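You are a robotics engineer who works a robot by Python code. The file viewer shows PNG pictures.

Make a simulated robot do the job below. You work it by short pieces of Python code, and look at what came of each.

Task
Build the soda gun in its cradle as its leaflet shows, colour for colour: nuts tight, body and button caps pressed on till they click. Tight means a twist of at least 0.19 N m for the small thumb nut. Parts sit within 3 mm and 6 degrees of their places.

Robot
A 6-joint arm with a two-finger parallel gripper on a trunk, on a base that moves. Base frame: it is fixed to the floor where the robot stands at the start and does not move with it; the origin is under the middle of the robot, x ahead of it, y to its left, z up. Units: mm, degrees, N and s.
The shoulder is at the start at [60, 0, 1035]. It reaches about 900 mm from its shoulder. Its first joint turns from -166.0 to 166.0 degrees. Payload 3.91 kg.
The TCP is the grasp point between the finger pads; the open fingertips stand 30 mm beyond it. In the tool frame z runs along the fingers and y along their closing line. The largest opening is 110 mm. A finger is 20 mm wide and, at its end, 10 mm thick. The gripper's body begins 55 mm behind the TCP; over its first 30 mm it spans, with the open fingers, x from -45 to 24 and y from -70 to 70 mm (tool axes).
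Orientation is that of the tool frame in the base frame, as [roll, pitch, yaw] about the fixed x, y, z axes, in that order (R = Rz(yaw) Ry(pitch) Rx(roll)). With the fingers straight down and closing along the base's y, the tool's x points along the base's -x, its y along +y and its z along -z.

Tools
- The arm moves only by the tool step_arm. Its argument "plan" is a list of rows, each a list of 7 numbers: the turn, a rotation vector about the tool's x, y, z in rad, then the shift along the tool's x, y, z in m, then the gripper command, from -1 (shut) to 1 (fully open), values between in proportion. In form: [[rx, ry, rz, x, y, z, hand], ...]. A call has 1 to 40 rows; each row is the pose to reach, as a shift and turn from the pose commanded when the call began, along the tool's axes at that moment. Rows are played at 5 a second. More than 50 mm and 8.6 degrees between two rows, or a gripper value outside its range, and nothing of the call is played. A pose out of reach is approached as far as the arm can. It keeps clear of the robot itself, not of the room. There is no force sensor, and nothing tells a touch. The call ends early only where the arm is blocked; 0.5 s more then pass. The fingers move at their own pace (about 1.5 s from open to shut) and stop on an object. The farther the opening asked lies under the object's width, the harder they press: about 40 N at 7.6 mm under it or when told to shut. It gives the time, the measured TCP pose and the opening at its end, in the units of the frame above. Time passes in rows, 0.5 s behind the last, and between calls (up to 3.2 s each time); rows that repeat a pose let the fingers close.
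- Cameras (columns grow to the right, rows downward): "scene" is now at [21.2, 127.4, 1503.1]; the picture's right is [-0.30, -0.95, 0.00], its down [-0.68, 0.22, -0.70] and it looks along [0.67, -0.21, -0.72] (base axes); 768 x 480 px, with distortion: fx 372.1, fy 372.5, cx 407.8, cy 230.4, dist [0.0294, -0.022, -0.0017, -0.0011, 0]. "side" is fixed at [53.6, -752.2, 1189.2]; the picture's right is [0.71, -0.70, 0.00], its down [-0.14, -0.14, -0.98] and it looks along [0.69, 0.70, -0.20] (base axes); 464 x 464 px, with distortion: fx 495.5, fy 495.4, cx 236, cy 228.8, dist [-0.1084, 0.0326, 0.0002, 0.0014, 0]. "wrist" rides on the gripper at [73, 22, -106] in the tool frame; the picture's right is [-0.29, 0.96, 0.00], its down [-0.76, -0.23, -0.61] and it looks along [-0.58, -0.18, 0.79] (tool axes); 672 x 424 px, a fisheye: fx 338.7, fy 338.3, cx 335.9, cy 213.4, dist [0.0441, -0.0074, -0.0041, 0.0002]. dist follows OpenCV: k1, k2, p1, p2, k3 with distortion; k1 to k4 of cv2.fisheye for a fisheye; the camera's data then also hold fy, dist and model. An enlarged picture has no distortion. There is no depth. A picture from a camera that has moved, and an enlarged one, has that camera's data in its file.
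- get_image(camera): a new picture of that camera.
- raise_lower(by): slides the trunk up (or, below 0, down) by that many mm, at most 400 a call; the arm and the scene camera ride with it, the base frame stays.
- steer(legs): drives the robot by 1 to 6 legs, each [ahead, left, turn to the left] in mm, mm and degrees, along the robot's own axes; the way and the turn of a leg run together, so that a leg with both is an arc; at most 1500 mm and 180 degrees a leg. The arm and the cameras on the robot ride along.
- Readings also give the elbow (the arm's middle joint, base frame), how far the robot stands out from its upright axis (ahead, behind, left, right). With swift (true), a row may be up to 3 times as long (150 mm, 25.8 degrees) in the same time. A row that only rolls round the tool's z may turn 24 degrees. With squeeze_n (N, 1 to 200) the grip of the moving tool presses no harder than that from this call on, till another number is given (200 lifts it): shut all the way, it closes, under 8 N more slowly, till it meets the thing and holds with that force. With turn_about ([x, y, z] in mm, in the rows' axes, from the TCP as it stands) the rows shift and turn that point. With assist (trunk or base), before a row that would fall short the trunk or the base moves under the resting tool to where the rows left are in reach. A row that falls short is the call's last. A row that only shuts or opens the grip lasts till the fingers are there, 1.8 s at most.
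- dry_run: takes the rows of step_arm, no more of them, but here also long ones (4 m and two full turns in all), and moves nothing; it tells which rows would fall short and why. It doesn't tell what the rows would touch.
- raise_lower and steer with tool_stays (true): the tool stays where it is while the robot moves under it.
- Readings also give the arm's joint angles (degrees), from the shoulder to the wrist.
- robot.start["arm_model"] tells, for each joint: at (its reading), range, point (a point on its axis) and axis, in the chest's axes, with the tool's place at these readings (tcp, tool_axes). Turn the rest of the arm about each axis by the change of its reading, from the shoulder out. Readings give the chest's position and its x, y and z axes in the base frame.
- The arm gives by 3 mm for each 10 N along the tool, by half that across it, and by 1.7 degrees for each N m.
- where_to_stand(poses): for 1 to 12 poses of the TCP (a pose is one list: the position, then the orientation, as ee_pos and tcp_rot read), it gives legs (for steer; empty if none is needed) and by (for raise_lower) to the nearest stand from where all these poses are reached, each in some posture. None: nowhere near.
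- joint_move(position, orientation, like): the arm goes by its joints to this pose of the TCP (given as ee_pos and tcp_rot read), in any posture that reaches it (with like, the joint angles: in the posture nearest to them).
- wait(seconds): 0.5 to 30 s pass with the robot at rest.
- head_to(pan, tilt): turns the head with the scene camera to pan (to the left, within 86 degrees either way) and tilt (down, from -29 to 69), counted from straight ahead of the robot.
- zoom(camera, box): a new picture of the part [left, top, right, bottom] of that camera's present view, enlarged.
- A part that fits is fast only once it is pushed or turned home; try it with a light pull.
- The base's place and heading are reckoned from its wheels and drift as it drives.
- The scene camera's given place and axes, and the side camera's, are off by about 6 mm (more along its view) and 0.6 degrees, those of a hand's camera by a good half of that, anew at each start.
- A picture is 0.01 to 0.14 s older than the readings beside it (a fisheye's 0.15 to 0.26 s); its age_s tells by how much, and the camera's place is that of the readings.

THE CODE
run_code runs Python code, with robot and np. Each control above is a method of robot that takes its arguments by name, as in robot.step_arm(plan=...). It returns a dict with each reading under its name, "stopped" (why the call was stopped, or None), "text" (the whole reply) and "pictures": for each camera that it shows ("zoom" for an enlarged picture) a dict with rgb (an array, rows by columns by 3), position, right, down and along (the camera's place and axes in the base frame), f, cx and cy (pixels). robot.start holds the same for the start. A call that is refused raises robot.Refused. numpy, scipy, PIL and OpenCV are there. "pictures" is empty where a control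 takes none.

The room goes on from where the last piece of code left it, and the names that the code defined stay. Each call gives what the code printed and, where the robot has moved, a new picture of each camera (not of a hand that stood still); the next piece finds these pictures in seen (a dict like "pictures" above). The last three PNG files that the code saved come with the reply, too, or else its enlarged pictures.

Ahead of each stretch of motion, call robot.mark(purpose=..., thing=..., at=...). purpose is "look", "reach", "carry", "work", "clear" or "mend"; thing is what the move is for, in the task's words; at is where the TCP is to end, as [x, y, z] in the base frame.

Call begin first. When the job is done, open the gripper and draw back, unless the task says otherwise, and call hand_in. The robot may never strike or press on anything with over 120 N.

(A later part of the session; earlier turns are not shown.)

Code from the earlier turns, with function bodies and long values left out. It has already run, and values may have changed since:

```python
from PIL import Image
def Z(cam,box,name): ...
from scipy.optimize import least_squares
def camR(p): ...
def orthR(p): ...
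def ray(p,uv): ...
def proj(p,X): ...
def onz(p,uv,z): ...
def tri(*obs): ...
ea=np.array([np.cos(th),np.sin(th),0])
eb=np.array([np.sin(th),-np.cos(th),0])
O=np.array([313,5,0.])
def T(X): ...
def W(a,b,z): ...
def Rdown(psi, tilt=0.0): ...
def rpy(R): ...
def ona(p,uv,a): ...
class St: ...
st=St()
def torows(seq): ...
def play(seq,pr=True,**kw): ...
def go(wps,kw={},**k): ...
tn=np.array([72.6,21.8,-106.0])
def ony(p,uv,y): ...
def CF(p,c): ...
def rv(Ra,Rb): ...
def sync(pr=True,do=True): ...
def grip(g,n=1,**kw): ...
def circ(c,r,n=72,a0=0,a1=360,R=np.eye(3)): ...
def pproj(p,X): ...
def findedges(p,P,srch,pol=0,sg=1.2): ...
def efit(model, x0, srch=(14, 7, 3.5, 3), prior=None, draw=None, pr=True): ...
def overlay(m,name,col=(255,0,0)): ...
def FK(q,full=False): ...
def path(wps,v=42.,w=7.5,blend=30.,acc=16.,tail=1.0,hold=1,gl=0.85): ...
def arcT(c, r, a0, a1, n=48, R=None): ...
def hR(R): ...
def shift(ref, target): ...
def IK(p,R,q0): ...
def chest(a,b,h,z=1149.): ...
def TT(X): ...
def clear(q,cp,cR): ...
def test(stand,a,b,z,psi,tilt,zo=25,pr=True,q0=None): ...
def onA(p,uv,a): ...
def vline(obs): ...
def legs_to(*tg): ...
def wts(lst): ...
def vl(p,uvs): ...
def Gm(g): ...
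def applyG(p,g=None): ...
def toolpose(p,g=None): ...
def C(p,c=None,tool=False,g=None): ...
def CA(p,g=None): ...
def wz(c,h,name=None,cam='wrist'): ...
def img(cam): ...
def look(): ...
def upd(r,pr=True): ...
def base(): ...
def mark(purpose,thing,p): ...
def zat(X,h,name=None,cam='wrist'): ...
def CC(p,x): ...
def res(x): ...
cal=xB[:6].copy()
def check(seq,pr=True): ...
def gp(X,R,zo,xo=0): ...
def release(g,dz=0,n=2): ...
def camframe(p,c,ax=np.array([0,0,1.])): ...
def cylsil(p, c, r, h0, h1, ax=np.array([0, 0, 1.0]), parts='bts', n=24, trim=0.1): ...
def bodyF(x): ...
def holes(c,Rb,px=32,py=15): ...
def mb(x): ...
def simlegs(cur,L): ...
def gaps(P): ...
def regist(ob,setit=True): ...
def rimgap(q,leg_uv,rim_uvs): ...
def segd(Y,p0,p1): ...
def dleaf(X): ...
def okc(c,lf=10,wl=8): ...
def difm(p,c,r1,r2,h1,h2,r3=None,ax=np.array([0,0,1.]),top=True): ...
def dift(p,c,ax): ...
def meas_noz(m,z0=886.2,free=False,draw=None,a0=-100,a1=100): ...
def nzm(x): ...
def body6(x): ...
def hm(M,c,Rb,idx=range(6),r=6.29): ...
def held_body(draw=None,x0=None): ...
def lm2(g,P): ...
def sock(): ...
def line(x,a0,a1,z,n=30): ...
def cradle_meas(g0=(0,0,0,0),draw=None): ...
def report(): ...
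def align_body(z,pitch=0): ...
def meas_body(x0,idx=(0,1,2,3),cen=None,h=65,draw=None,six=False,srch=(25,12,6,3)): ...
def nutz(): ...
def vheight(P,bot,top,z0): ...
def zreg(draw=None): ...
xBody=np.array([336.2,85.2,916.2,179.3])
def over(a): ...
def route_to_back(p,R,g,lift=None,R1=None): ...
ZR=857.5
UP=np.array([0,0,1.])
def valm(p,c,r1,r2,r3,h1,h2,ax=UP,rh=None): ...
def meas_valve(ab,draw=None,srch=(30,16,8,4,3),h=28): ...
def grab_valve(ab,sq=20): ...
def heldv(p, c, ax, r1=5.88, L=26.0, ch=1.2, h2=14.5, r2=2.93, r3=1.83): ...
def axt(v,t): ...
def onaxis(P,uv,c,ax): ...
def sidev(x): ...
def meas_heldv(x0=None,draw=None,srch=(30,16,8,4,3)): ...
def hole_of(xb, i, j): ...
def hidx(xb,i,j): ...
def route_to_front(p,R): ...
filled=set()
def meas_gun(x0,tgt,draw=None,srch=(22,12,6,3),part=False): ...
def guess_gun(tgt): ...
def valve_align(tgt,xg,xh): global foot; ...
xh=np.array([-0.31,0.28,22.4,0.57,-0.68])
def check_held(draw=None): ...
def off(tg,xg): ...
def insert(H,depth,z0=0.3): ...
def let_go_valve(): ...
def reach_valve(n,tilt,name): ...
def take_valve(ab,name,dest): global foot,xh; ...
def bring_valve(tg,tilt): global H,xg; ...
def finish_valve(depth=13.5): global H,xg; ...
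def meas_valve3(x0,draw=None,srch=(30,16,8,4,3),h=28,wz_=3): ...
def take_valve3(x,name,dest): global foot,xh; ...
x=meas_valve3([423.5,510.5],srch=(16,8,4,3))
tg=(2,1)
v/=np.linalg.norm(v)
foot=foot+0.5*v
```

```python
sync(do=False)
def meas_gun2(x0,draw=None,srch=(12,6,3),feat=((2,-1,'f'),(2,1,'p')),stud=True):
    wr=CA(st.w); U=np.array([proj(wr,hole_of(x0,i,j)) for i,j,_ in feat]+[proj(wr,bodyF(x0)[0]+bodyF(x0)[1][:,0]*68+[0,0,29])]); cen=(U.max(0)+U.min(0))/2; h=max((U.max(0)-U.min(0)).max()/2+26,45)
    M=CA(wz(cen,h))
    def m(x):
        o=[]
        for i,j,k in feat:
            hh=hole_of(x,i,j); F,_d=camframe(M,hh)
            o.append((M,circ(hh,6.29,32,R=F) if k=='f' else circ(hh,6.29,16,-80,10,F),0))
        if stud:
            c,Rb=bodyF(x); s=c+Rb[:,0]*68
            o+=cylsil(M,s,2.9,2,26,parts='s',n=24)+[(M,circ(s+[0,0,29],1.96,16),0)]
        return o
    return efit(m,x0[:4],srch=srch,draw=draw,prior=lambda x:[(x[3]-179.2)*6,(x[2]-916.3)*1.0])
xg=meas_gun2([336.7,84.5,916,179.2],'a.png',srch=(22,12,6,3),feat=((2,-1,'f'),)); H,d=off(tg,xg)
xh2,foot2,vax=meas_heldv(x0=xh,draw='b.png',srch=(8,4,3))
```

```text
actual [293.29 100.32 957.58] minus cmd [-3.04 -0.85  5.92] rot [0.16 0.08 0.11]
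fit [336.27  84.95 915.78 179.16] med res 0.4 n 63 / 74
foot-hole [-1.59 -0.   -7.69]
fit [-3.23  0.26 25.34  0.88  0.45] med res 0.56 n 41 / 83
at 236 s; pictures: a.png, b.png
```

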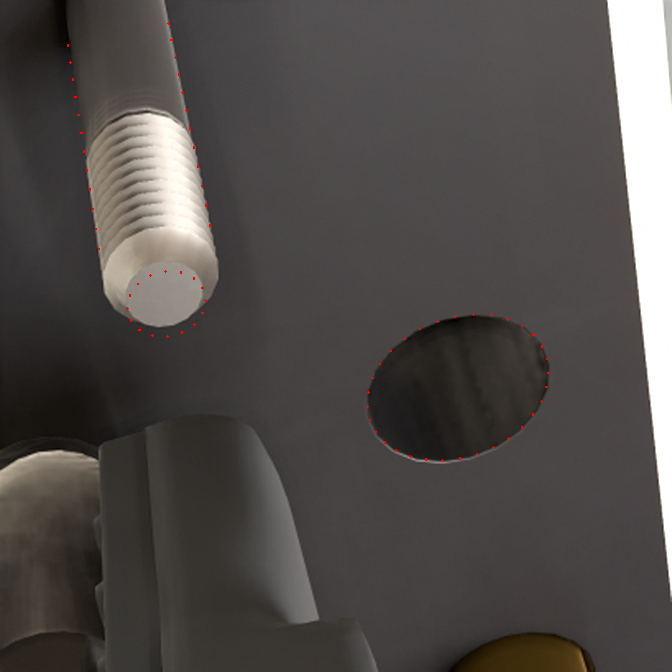

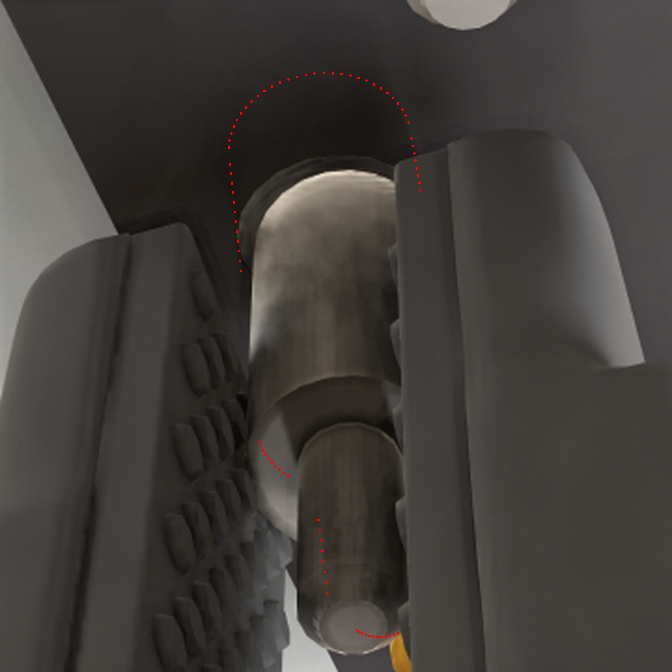

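```python
Z=zat(H+[0,0,14],30,'a.png'); Mt=C(Z,tool=True); Mw=CA(Z)
print(pproj(Mw,H), st.vz)
```

```text
[[318.47 182.16]] [-0.26  0.   -0.97]
at 236 s; pictures: a.png
```

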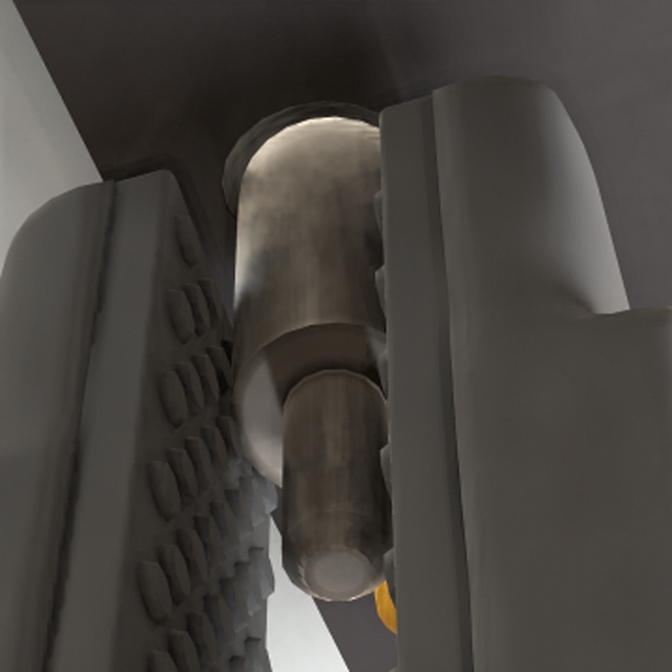

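```python
def heldv2(p,c,ax,r1=5.88,L=26.,ch=1.2,h2=14.45,r2=2.93,r3=1.83):
    F,d=camframe(p,c,ax); a=np.degrees(np.arccos(r1/d))
    def side(r,s_,h0,h1,n): return (p,c+F@np.array([r*np.cos(np.radians(a)),s_*r*np.sin(np.radians(a)),0])+np.linspace(h0,h1,n)[:,None]*ax,0)
    return [(p,circ(c-ax*(L-ch),r1,30,-25,80,F),0),side(r1,1,-L+4,-4,16),side(r2,1,3,h2-3,10),(p,circ(c+ax*h2,r3,20,R=F),0),(p,circ(c-ax*.3,r1,16,-20,60,F),0),(p,circ(c-ax*.3,r1,10,95,130,F),0),(p,circ(c,r2,12,-50,70,F),0)]
best=None
for dz in (6,8):
  for tl in (-8,0,8):
    x=efit(lambda x:heldv2(Mt,x[:3],axt(st.vz,x[3:5])),np.r_[xh[:3]+st.vz*dz+[tl*.2,0,0],0,tl],srch=(40,24,14,8,4,3),prior=lambda x:[x[3]*2,x[1]*3])
ax=axt(st.vz,x[3:5]); overlay(heldv2(Mt,x[:3],ax),'a.png')
f2=x[:3]-26*ax; print('foot tool',f2,'world',T(st.ap+st.aR@f2)-T(H),'axis',T(O+st.aR@ax)-T(O))
```

```text
fit [-2.62  0.78 15.37 -0.21 -8.03] med res 0.74 n 91 / 116
fit [-9.77 -2.4  28.41 -3.51 -4.57] med res 0.47 n 87 / 116
fit [ 2.26  1.61 12.41 -4.32 -3.23] med res 0.42 n 82 / 116
fit [-0.02  1.53 10.83  0.11 -9.46] med res 0.82 n 87 / 116
fit [-4.9  -1.08 19.87 -3.08 -7.41] med res 0.67 n 87 / 116
fit [-2.49 -0.21 17.9  -9.29  8.88] med res 0.62 n 56 / 116
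foot tool [ 8.    3.71 41.37] world [-8.17 -3.93 -0.21] axis [0.16 0.15 0.98]
at 236 s; pictures: a.png
```

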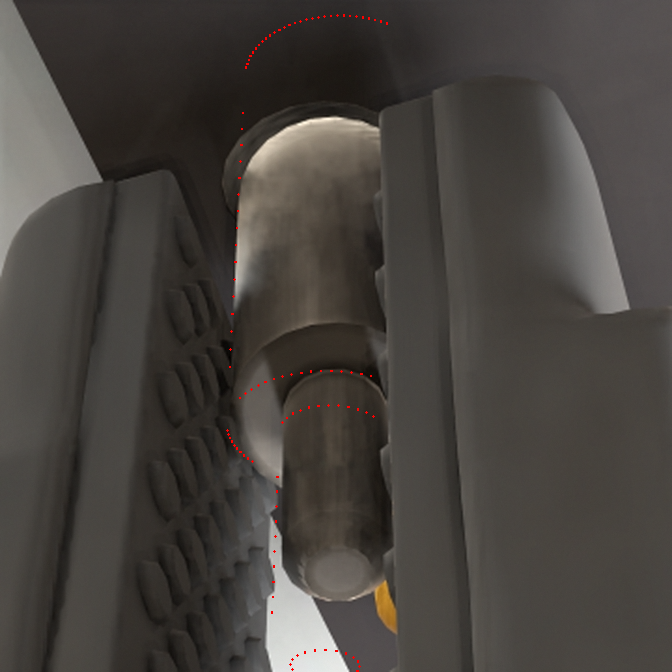

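```python
def res(x):
    c=x[:3]; ax=axt(st.vz,x[3:5]); F,d=camframe(Mt,c,ax)
    o=[pproj(Mt,c+ax*14.45)[0]-[336,574]]
    for P,u in [(circ(c-ax*.3,5.88,90,-90,130,F),[(335,323),(290,331),(258,358),(243,410),(255,460)]),(circ(c-ax*24.8,5.88,90,-90,90,F),[(332,118),(290,126),(256,153),(375,126)]),(circ(c,2.93,90,-90,90,F),[(332,370),(300,382),(365,380)])]:
        U=pproj(Mt,P); 
        for q in u:
            k=np.clip(np.argmin(np.linalg.norm(U-q,axis=1)),1,len(U)-2); t=U[k+1]-U[k-1]; t/=np.linalg.norm(t); o.append([np.cross(t,U[k]-q)])
    o.append([(x[1]-.3)*10,x[3]*1])
    return np.concatenate(o)
s=least_squares(res,np.r_[xh[:3]+st.vz*6,0,0]); x=s.x; print(x,s.fun.round(1))
x=efit(lambda x:heldv2(Mt,x[:3],axt(st.vz,x[3:5])),x,srch=(4,3),prior=lambda x:[x[3]*2,(x[1]-.3)*6])
ax=axt(st.vz,x[3:5]); overlay(heldv2(Mt,x[:3],ax),'a.png')
f2=x[:3]-26*ax; print('foot tool',f2,'world',T(st.ap+st.aR@f2)-T(H),'axis',T(O+st.aR@ax)-T(O))
F,_=camframe(Mw,H)
hh=efit(lambda y:[(Mw,circ(H+y[0]*ea+y[1]*eb,6.29,30,-25,100,F),0)],[0,0],srch=(5,3),draw='b.png')
```

```text
[ -2.96   0.04  20.38  -0.53 -13.52] [ 4.  -3.4 -0.7 -2.5  1.6  8.3  1.2  2.1 -0.9 -2.8  2.5 -2.  -3.   2.1 -2.6 -0.5]
fit [ -1.48   0.29  17.89   0.06 -14.29] med res 0.44 n 114 / 116
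foot tool [-1.17  0.23 43.89] world [ 1.35 -0.46 -0.27] axis [-0.25  0.    0.97]
fit [-0.17 -0.26] med res 0.23 n 30 / 30
at 236 s; pictures: a.png, b.png
```

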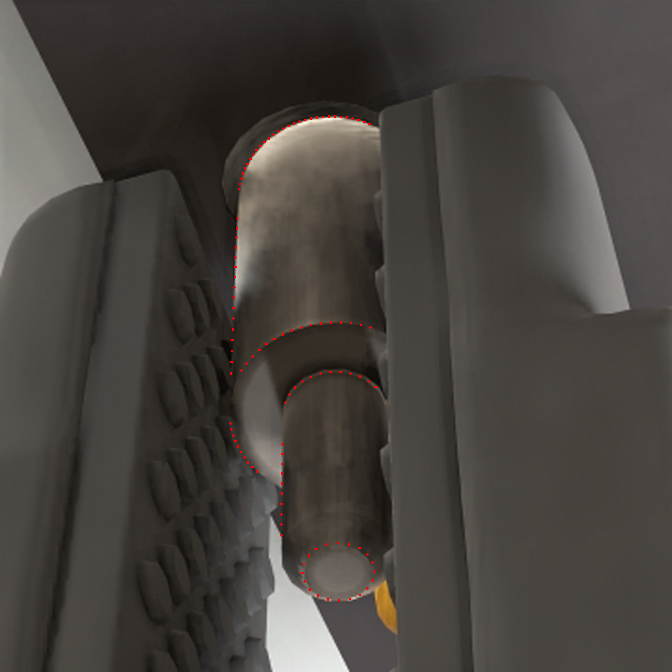

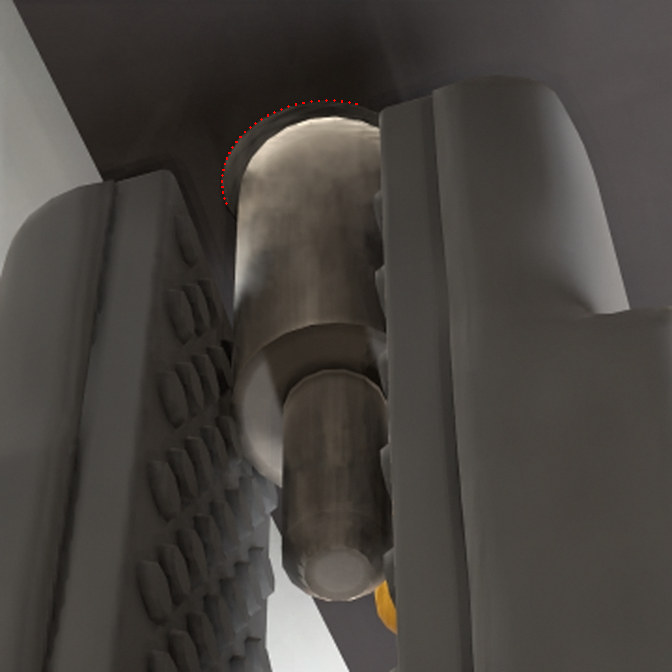

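```python
xh=x.copy(); foot=f2.copy()
Rp=Rdown(0,0.7); print('valve axis world',T(O+Rp@ax)-T(O))
pp=H+[0,0,4]-Rp@foot+0.5*ea+0.8*eb-[0,0,0.7]
mark('mend','steel valve',pp)
seq=path([(st.cp+[0,0,11],None,None),(pp,Rp,None)],v=12,w=5,blend=2,hold=2); check(seq)
play(seq); sync(do=False)
xg=meas_gun(xg,tg,'a.png')
Mt=C(zat(st.ap+st.aR@(xh[:3]-ax*6),32),tool=True)
xh=efit(lambda x:heldv(Mt,x[:3],axt(st.vz,x[3:5]),h2=14.45)+heldv2(Mt,x[:3],axt(st.vz,x[3:5]))[3:],xh,srch=(14,8,4,3),prior=lambda x:[x[3]*2,(x[1]-.3)*6],draw='b.png')
ax=axt(st.vz,xh[3:5]); foot=xh[:3]-26*ax; print(foot, T(O+st.aR@ax)-T(O)); H,d=off(tg,xg)
```

```text
valve axis world [-0. -0.  1.]
rows 8 leaf (148, 'tip', 0) wall 271 max joint step 7.3 ik err 0.0 min|q5| 38.0 min q3 60.0 end [-34.  60.   0.  60.  -0.  60.  20.]
t 237.8 stop None T [300.33 101.43 963.9 ] grip 10.8 q [-34.6, 58.9, 0.0, 61.0, -0.3, 59.4, 19.6]
actual [302.62 100.24 964.2 ] minus cmd [-0.66 -1.2   1.25] rot [-0.04  0.07  0.12]
fit [337.75  83.98 917.97 179.18] med res 0.51 n 56 / 58
fit [ -1.05   0.3   16.76  -0.1  -15.83] med res 0.69 n 133 / 140
[-1.44  0.31 42.76] [-0.03 -0.    1.  ]
foot-hole [-1.33  0.52  3.5 ]
at 238 s; pictures: scene, wrist, side, a.png, b.png
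```

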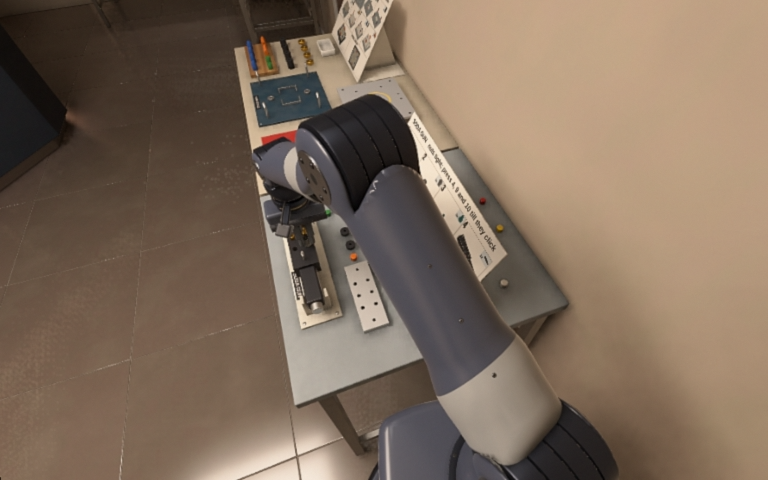

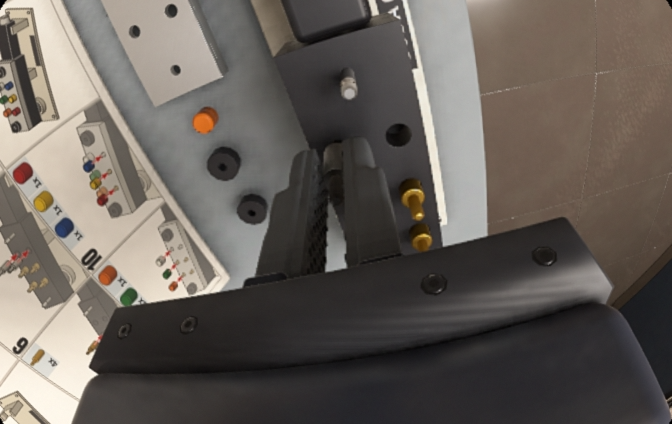

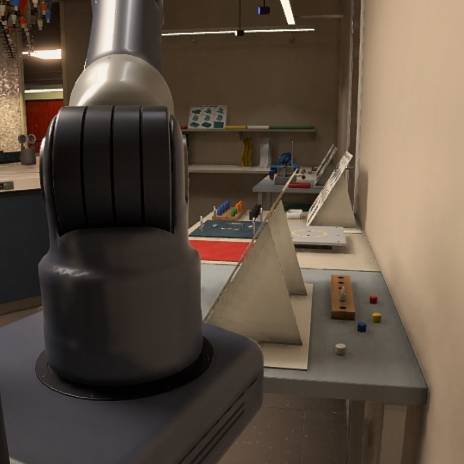

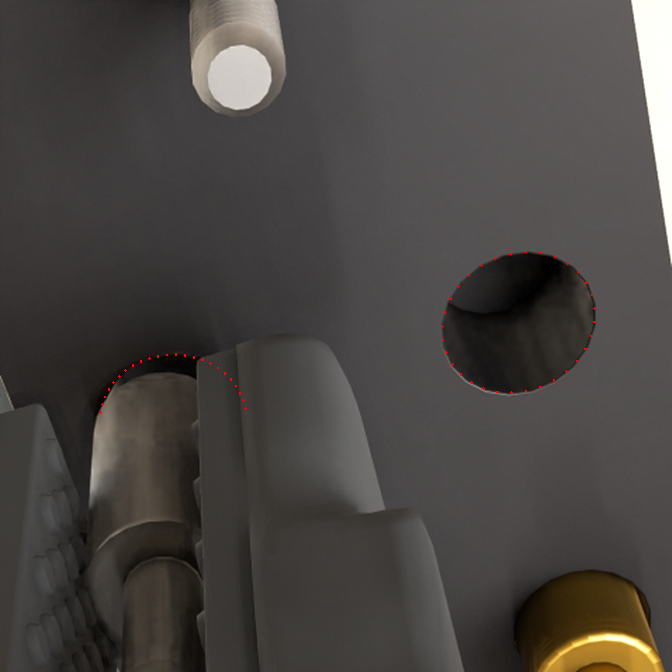

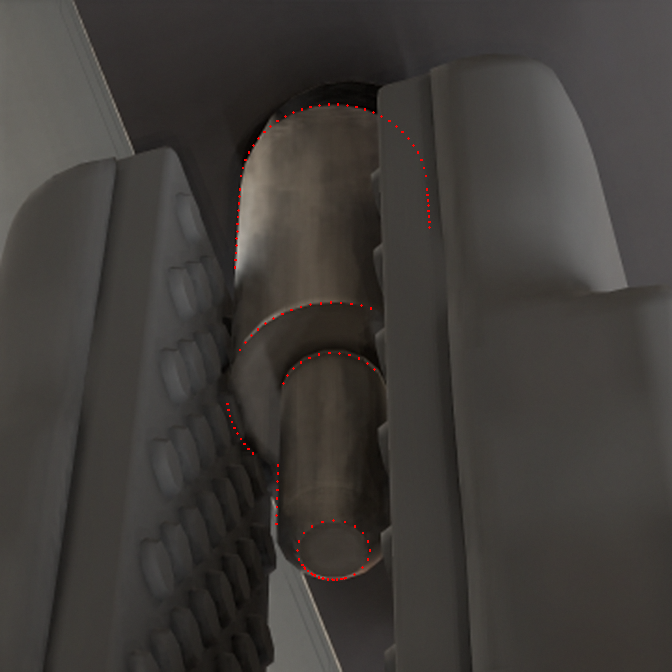

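```python
v=xh[:3]-(tn+cal[3:]); v/=np.linalg.norm(v); foot=foot+1.8*v
H,d=off(tg,xg)
mark('carry','steel valve',shift(foot,H-[0,0,10]))
p0=shift(foot,H+[0,0,0.8]); go([(p0,None,None),(p0-[0,0,4.3],None,None)],v=3,blend=.3,hold=1); sync(do=False)
xg=meas_gun(xg,tg,'a.png'); H,d=off(tg,xg); z=zat(H+[0,0,10],30,'b.png')
```

```text
foot-hole [-0.38  0.78  1.99]
t 238.7 stop None T [302.53  99.78 960.5 ] grip 10.8 q [-34.6, 59.5, 0.0, 60.5, -0.3, 59.3, 19.6]
actual [303.08 100.58 960.26] minus cmd [-0.58 -0.08  2.8 ] rot [-0.04 -0.04  0.04]
fit [336.98  83.8  918.1  177.45] med res 0.45 n 55 / 58
foot-hole [ 0.29  0.36 -2.08]
at 239 s; pictures: scene, wrist, side, a.png, b.png
```

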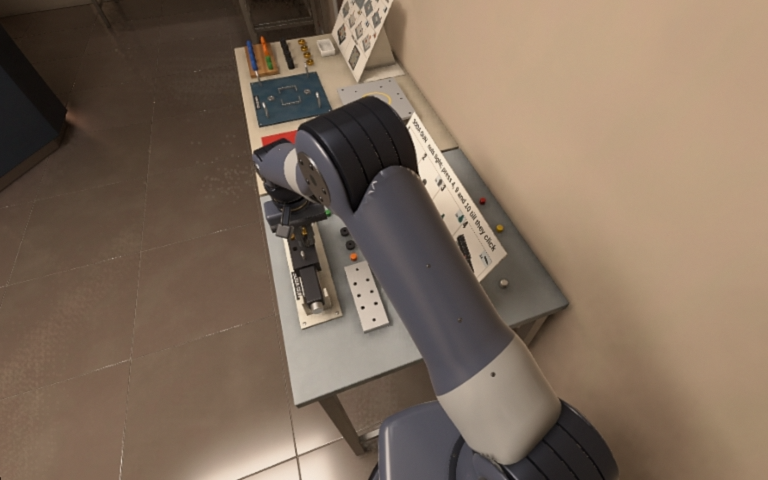

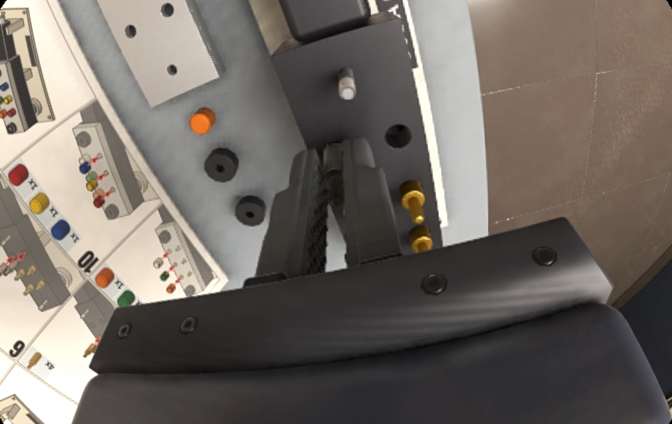

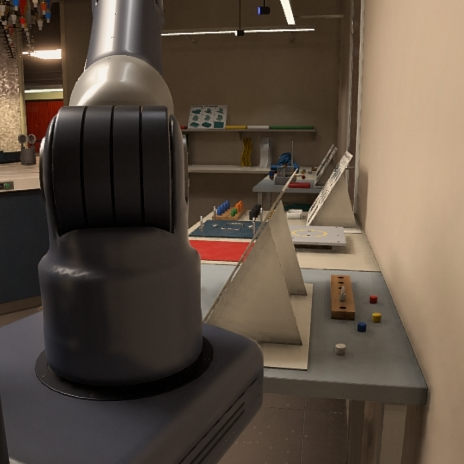

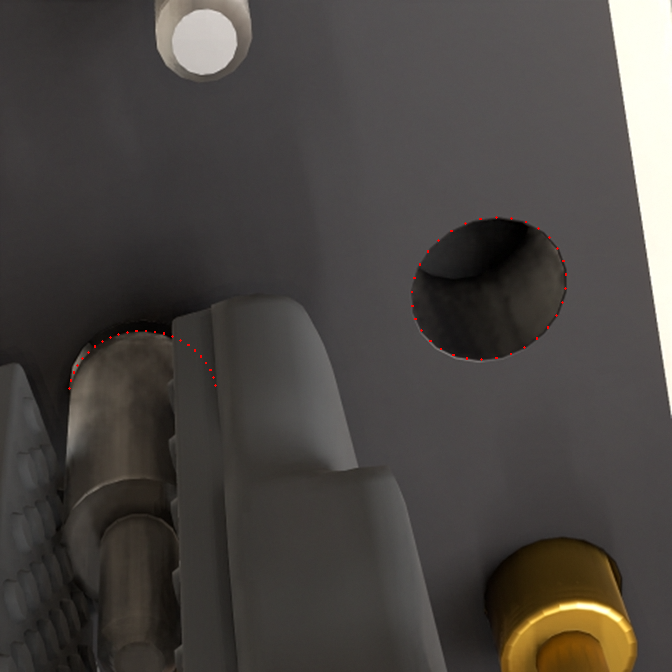

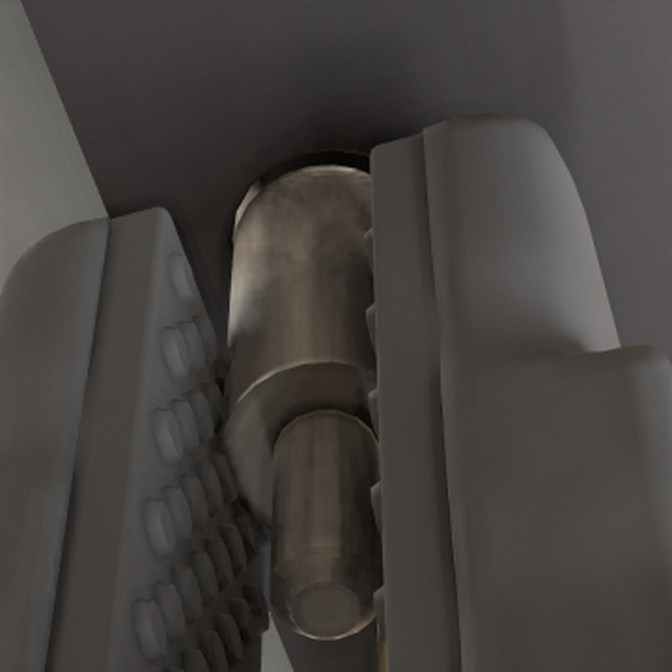

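```python
xg2=meas_gun2([336.9,84.5,917.5,179.2],None,srch=(12,6,3),feat=((2,-1,'f'),),stud=False); H=hole_of(xg2,*tg)
Z=zat(H+[0,0,2],14); Mw=CA(Z)
im=np.clip((Z['rgb'].astype(float)/255)**0.6*255*1.2,0,255).astype(np.uint8); Z2=dict(Mw); Z2['rgb']=im
F,_=camframe(Mw,H)
overlay([(Z2,circ(H,6.29,60),0)],'a.png')
Image.fromarray(im).save('b.png')
```

```text
fit [336.63  84.81 917.87 179.2 ] med res 0.36 n 34 / 34
at 239 s; pictures: a.png, b.png
```

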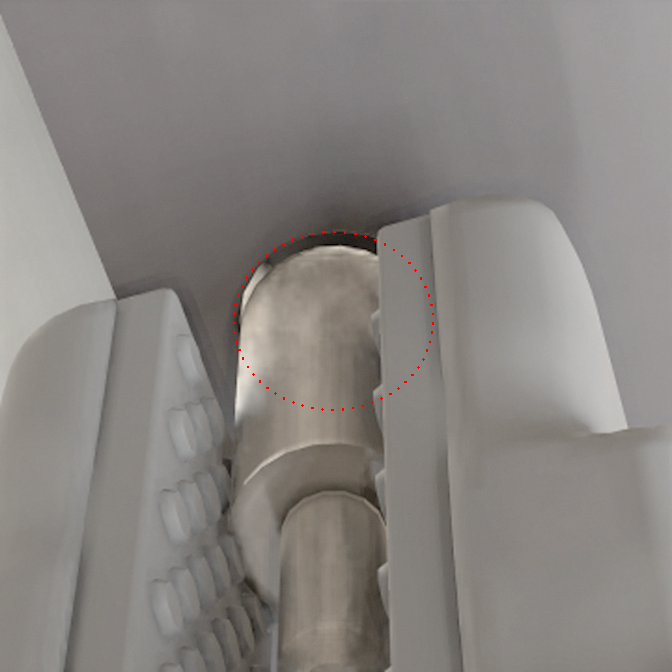

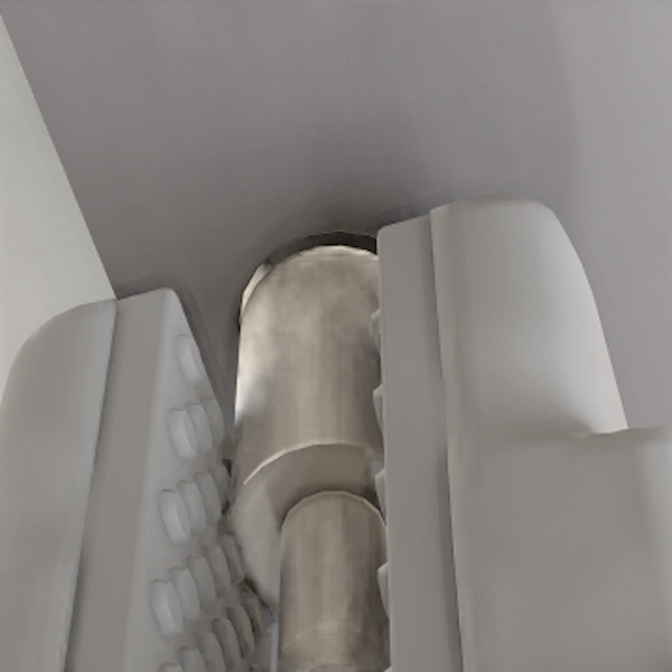

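```python
Zt=zat(st.ap+st.aR@(xh[:3]-ax*6),32); Mt=C(Zt,tool=True)
mod=lambda x:heldv2(Mt,x[:3],axt(st.vz,x[3:5]))
x3=efit(mod,xh,srch=(14,8,4,3),prior=lambda x:[x[3]*2,(x[1]-.3)*6],draw='b.png')
a3=axt(st.vz,x3[3:5]); f3=x3[:3]-26*a3; print(xh,f3,T(st.ap+st.aR@f3)-T(H))
print(pproj(Mt,xh[:3]),pproj(Mt,x3[:3]),pproj(Mt,xh[:3]-ax*25),pproj(Mt,x3[:3]-a3*25))
# how the foot of a valve looks: earlier free-hanging picture is gone, so view the leaflet's drawing of it
z=wz([60,330],70,'a.png')
```

```text
fit [ -0.54   0.48  15.86  -0.03 -16.15] med res 0.43 n 112 / 116
[ -1.05   0.3   16.76  -0.1  -15.83] [-1.08  0.46 41.85] [-0.2  -0.1   0.56]
[[333.53 391.1 ]] [[334.17 391.68]] [[333.52 181.32]] [[334.26 182.53]]
at 239 s; pictures: b.png, a.png
```

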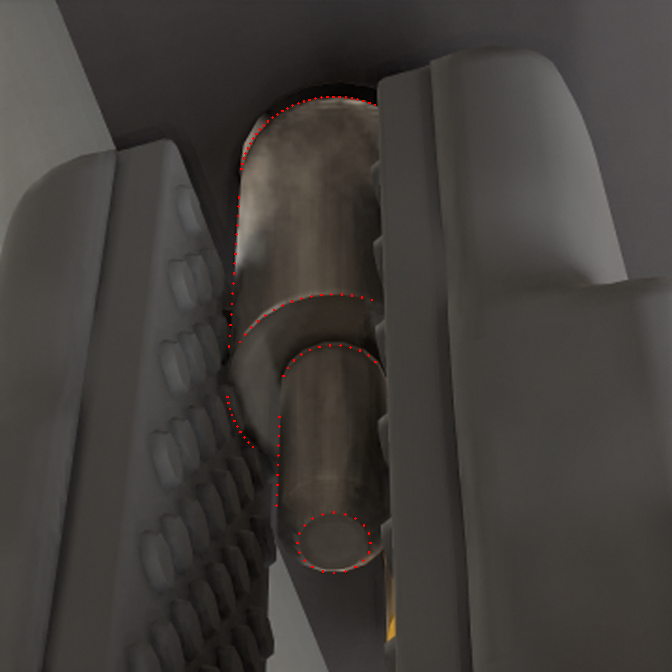

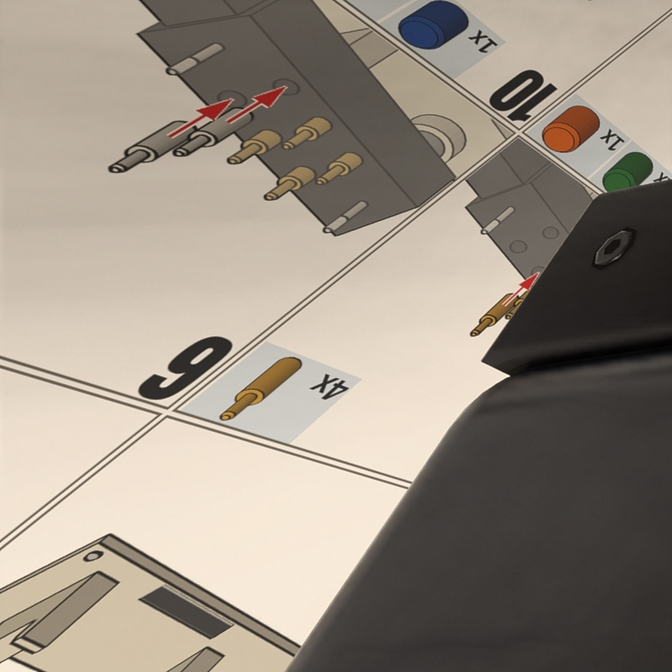

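```python
xh=x3; ax=a3; foot=f3
go([(st.cp-0.4*ea-0.15*eb-[0,0,0.5],None,None),(st.cp-0.4*ea-0.15*eb-[0,0,4.5],None,None)],v=2,blend=.3,hold=1); sync(do=False)
xg=meas_gun2(xg2,None,srch=(12,6,3),feat=((2,-1,'f'),),stud=False); H,d=off(tg,xg); z=zat(H+[0,0,10],30,'b.png')
```

```text
t 239.6 stop None T [302.13 100.72 954.5 ] grip 10.8 q [-34.7, 60.1, 0.0, 60.4, -0.3, 58.9, 19.7]
actual [302.9   99.31 954.75] minus cmd [-0.36 -1.19  1.79] rot [-0.22 -0.18  0.1 ]
fit [336.56  84.44 917.08 179.2 ] med res 0.39 n 34 / 34
foot-hole [-0.41 -0.87 -4.17]
at 240 s; pictures: scene, wrist, side, b.png
```

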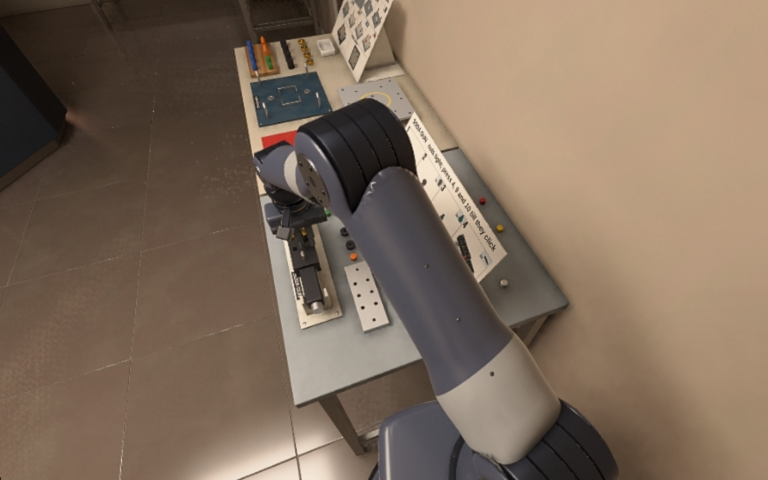

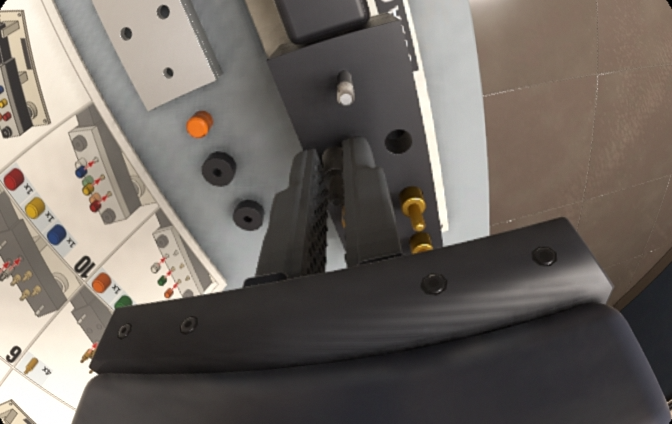

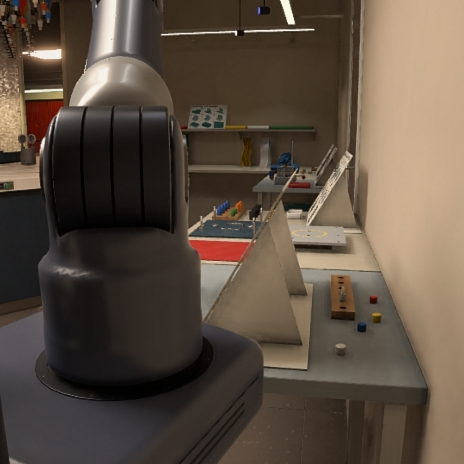

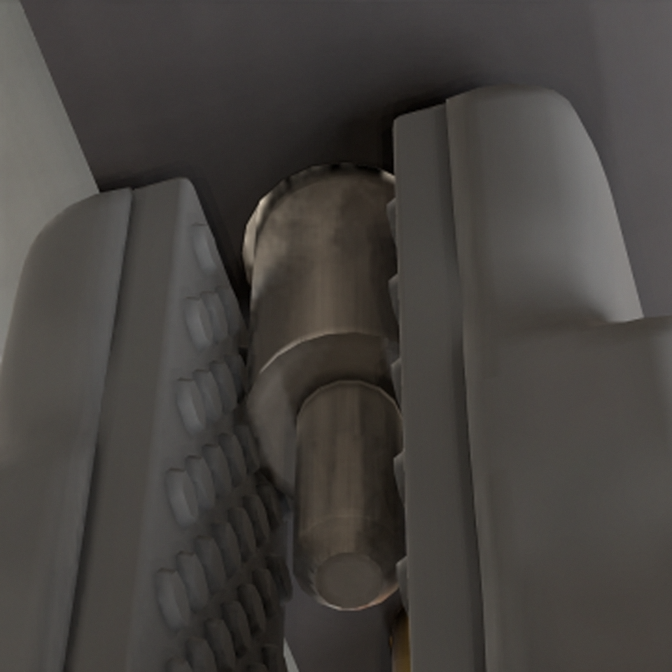

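```python
go([(st.cp+0.3*eb-[0,0,4.5],None,None)],v=3,hold=0)
mark('clear','steel valve',st.cp+[0,0,45])
play([(st.cp,st.cR,20)]*3,pr=False); sync(do=False)
xg=meas_gun2(xg,None,srch=(12,6,3),feat=((2,-1,'f'),),stud=False); H=hole_of(xg,*tg)
M=CA(zat(H+[0,0,12],30))
y=efit(lambda y:valm(M,H+y[0]*ea+y[1]*eb,5.88,2.93,1.83,y[2],y[2]+14.45),[0,0,10],srch=(30,16,8,4,3),draw='b.png',prior=lambda y:[y[0]*8,y[1]*3])
```

```text
t 240.4 stop None T [303.05 100.25 951.1 ] grip 10.8 q [-34.8, 60.4, 0.0, 60.4, -0.4, 58.6, 19.9]
actual [301.82  97.98 950.38] minus cmd [-1.44 -2.83  1.92] rot [ 0.2  -0.03 -0.06]
fit [335.48  83.98 917.27 179.2 ] med res 0.38 n 34 / 34
fit [-0.04 -0.35 10.68] med res 0.45 n 65 / 66
at 241 s; pictures: scene, wrist, side, b.png
```

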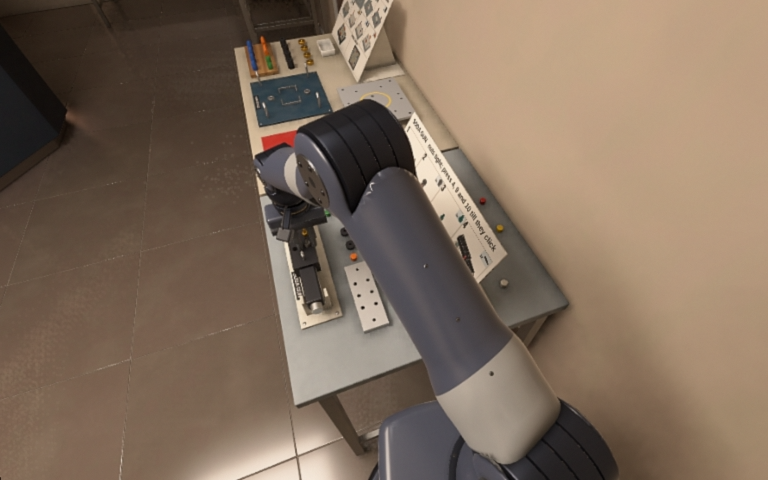

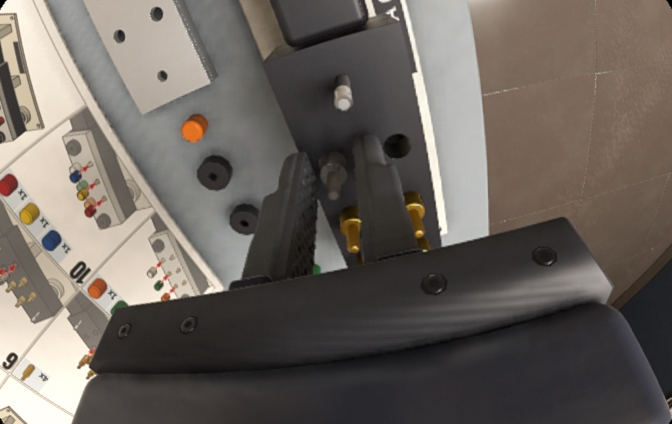

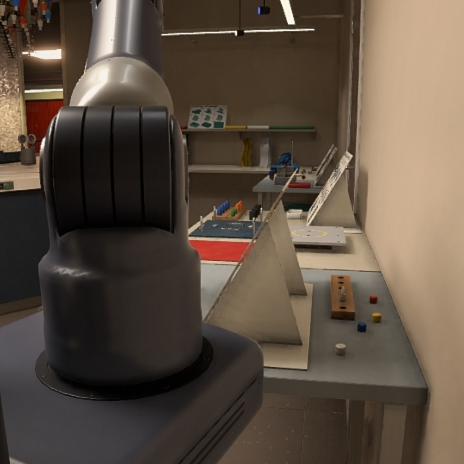

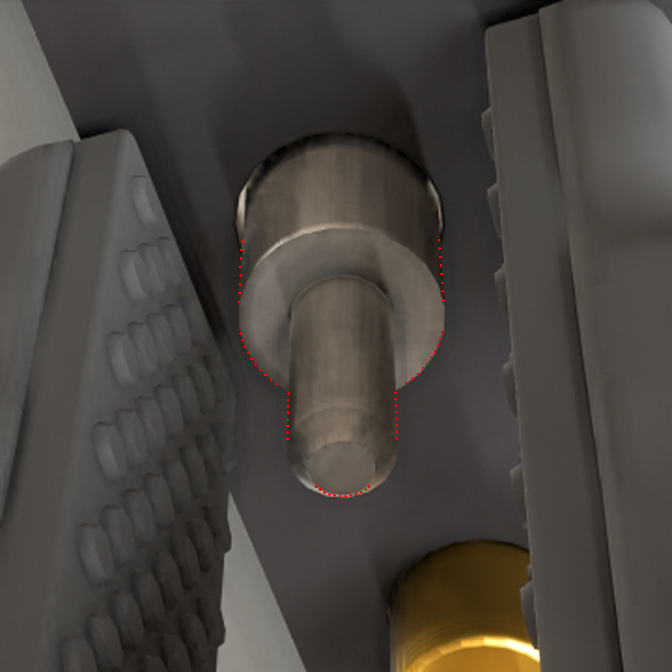

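```python
filled.add(tg)
ab=reach_valve(2,5,'steel valve')
x=meas_valve3([ab[0]-1,ab[1]],'a.png',srch=(16,8,4,3))
```

```text
rows 26 leaf (33, 'hand', 18) wall 30 max joint step 5.0 ik err 0.0 min|q5| 51.0 min q3 52.0 end [  8.  62.   0.  62.   3.  51. -24.]
t 246.7 stop None T [302.06 515.67 927.5 ] grip 21.7 q [8.0, 62.1, 0.0, 62.2, 2.7, 50.9, -24.9]
actual [299.61 514.95 928.64] minus cmd [-0.1   1.25  2.44] rot [-0.01  0.15  0.29]
fit [303.3  511.08] med res 1.6 n 84 / 88
fit [300.44 510.57 861.56] med res 0.63 n 88 / 89
at 247 s; pictures: scene, wrist, side, a.png
```

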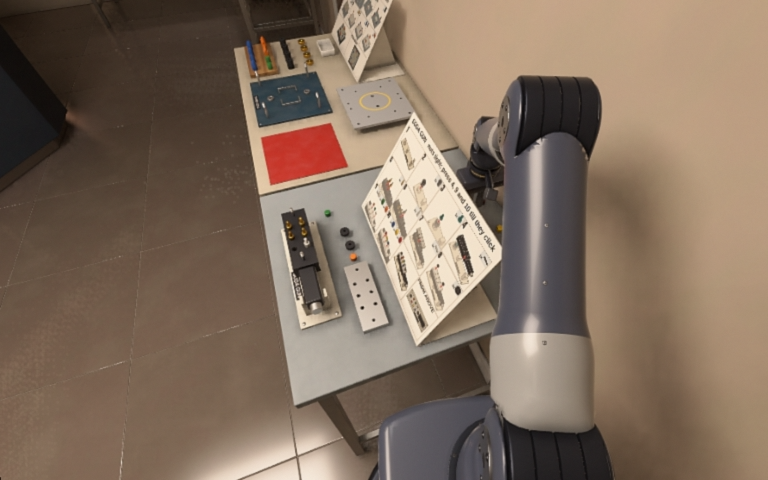

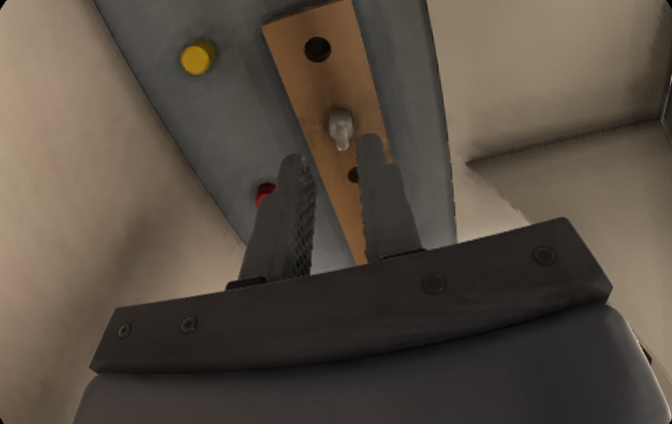

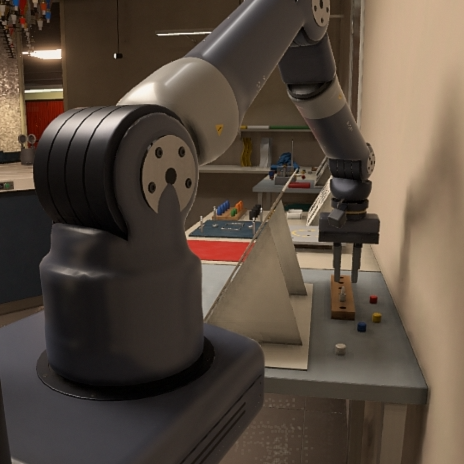

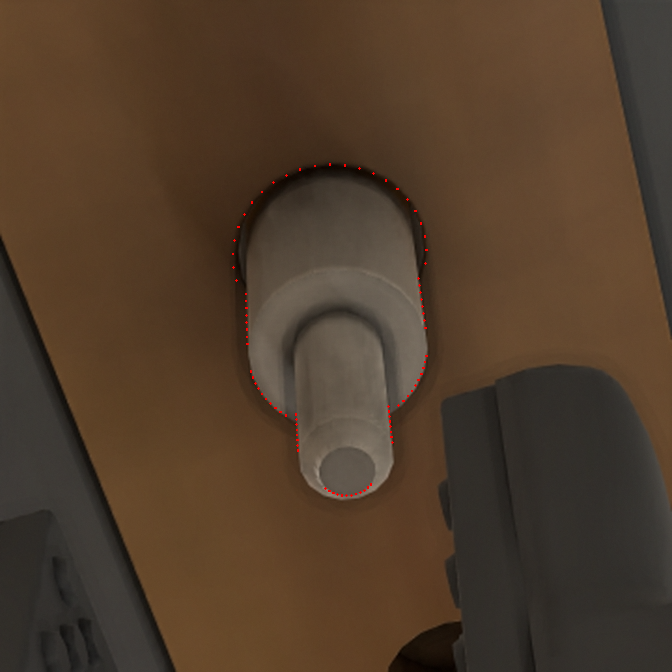

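```python
tg=(2,-1)
x[2]-=2.0; x[0]+=0.8
take_valve3(x,'steel valve',hole_of(xBody,*tg)+[0,0,35])
```

```text
move [ -0.73  -4.37 -32.39]
t 248.0 stop None T [300.09 510.72 895.2 ] grip 20.4 q [7.6, 65.3, 0.0, 62.3, 2.8, 47.7, -24.7]
actual [299.54 511.36 894.03] minus cmd [0.56 2.03 0.23] rot [-0.03 -0.01  0.24]
fit [302.94 512.   856.26] med res 0.54 n 89 / 89
in tool [-1.01 -0.64 27.47]
expected top [-1.24 -0.01 24.78] foot [ 1.02  0.01 50.68]
t 249.0 stop None T [299.67 510.8  895.7 ] grip 10.9 q [7.6, 65.2, 0.0, 62.3, 2.7, 47.9, -24.6]
t 250.5 stop None T [300.2  510.56 927.6 ] grip 10.9 q [7.5, 61.9, 0.0, 62.6, 2.6, 51.1, -24.4]
fit [-0.63  0.44 22.9   0.25 -0.96] med res 0.18 n 80 / 83
foot [ 1.21  0.34 48.83] grip 10.9
at 250 s; pictures: scene, wrist, side, b.png, a.png
```

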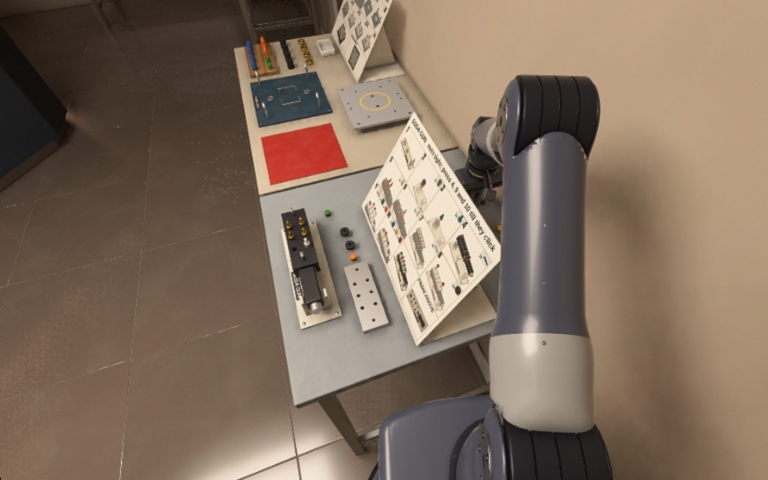

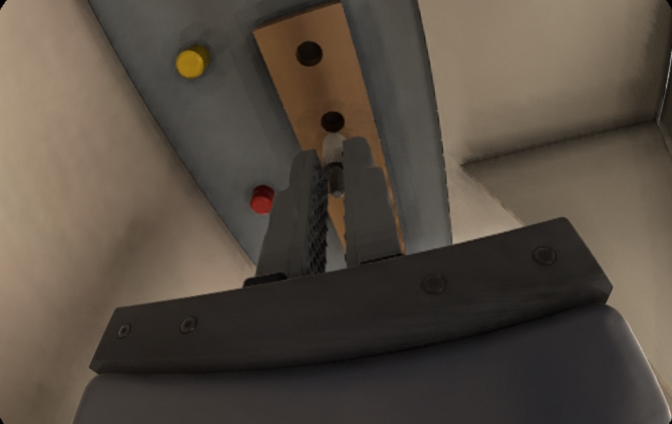

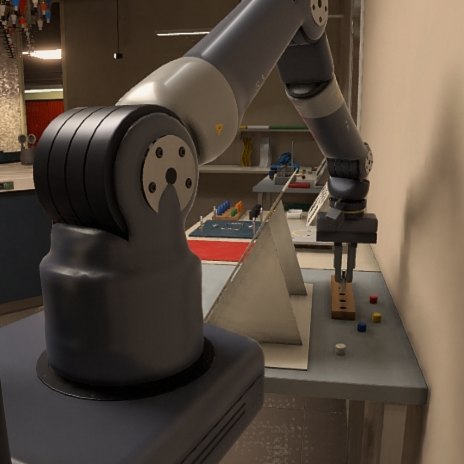

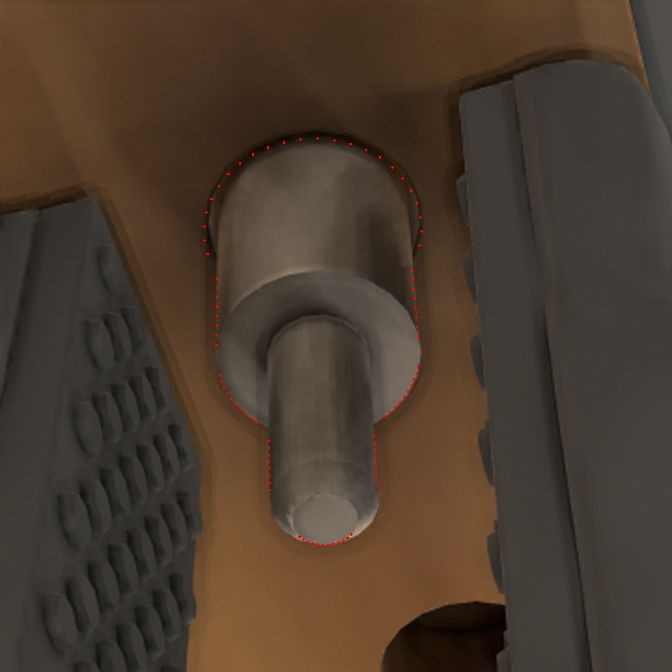

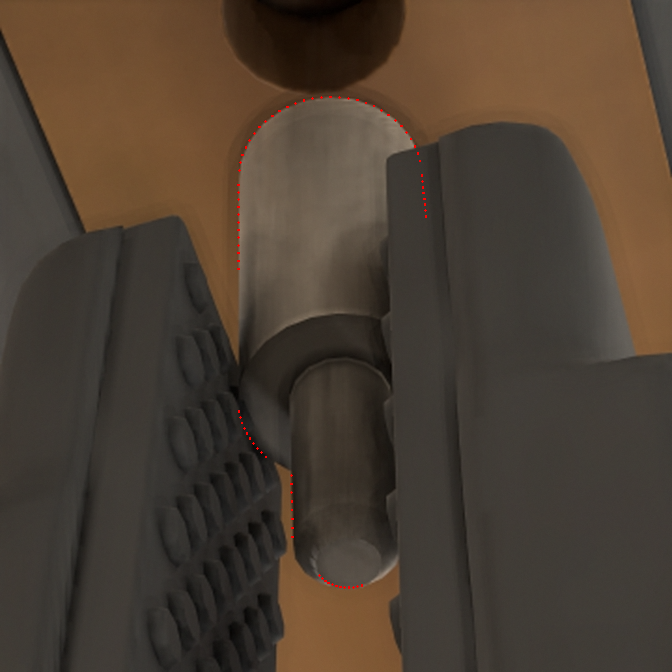

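```python
v=xh[:3]-(tn+cal[3:]); v/=np.linalg.norm(v)
foot=foot+0.8*v; print(foot)
Rp=Rdown(0,5); tgt=hole_of(xBody,*tg); pp=tgt+[0,0,12]-Rp@foot
seq=route_to_front(pp,Rp); cc=check(seq)
if okc(cc):
    play(seq); sync(do=False)
    xg=meas_gun(xBody,tg,'a.png',srch=(36,22,12,6,3)); H,d=off(tg,xg)
```

```text
[ 0.81  0.23 49.52]
rows 27 leaf (30, 'hand', 2) wall 33 max joint step 5.6 ik err 0.0 min|q5| 51.0 min q3 51.0 end [-38.  57.   0.  62.  -2.  56.  24.]
t 256.1 stop None T [298.76  72.49 978.3 ] grip 10.9 q [-37.9, 56.8, 0.0, 62.5, -2.2, 56.1, 23.7]
actual [298.99  72.48 978.38] minus cmd [-1.51  1.66  0.78] rot [ 0.04 -0.17  0.26]
fit [336.55  84.85 918.06 179.1 ] med res 0.49 n 45 / 46
foot-hole [-1.96  1.86 10.92]
at 256 s; pictures: scene, wrist, side, a.png
```

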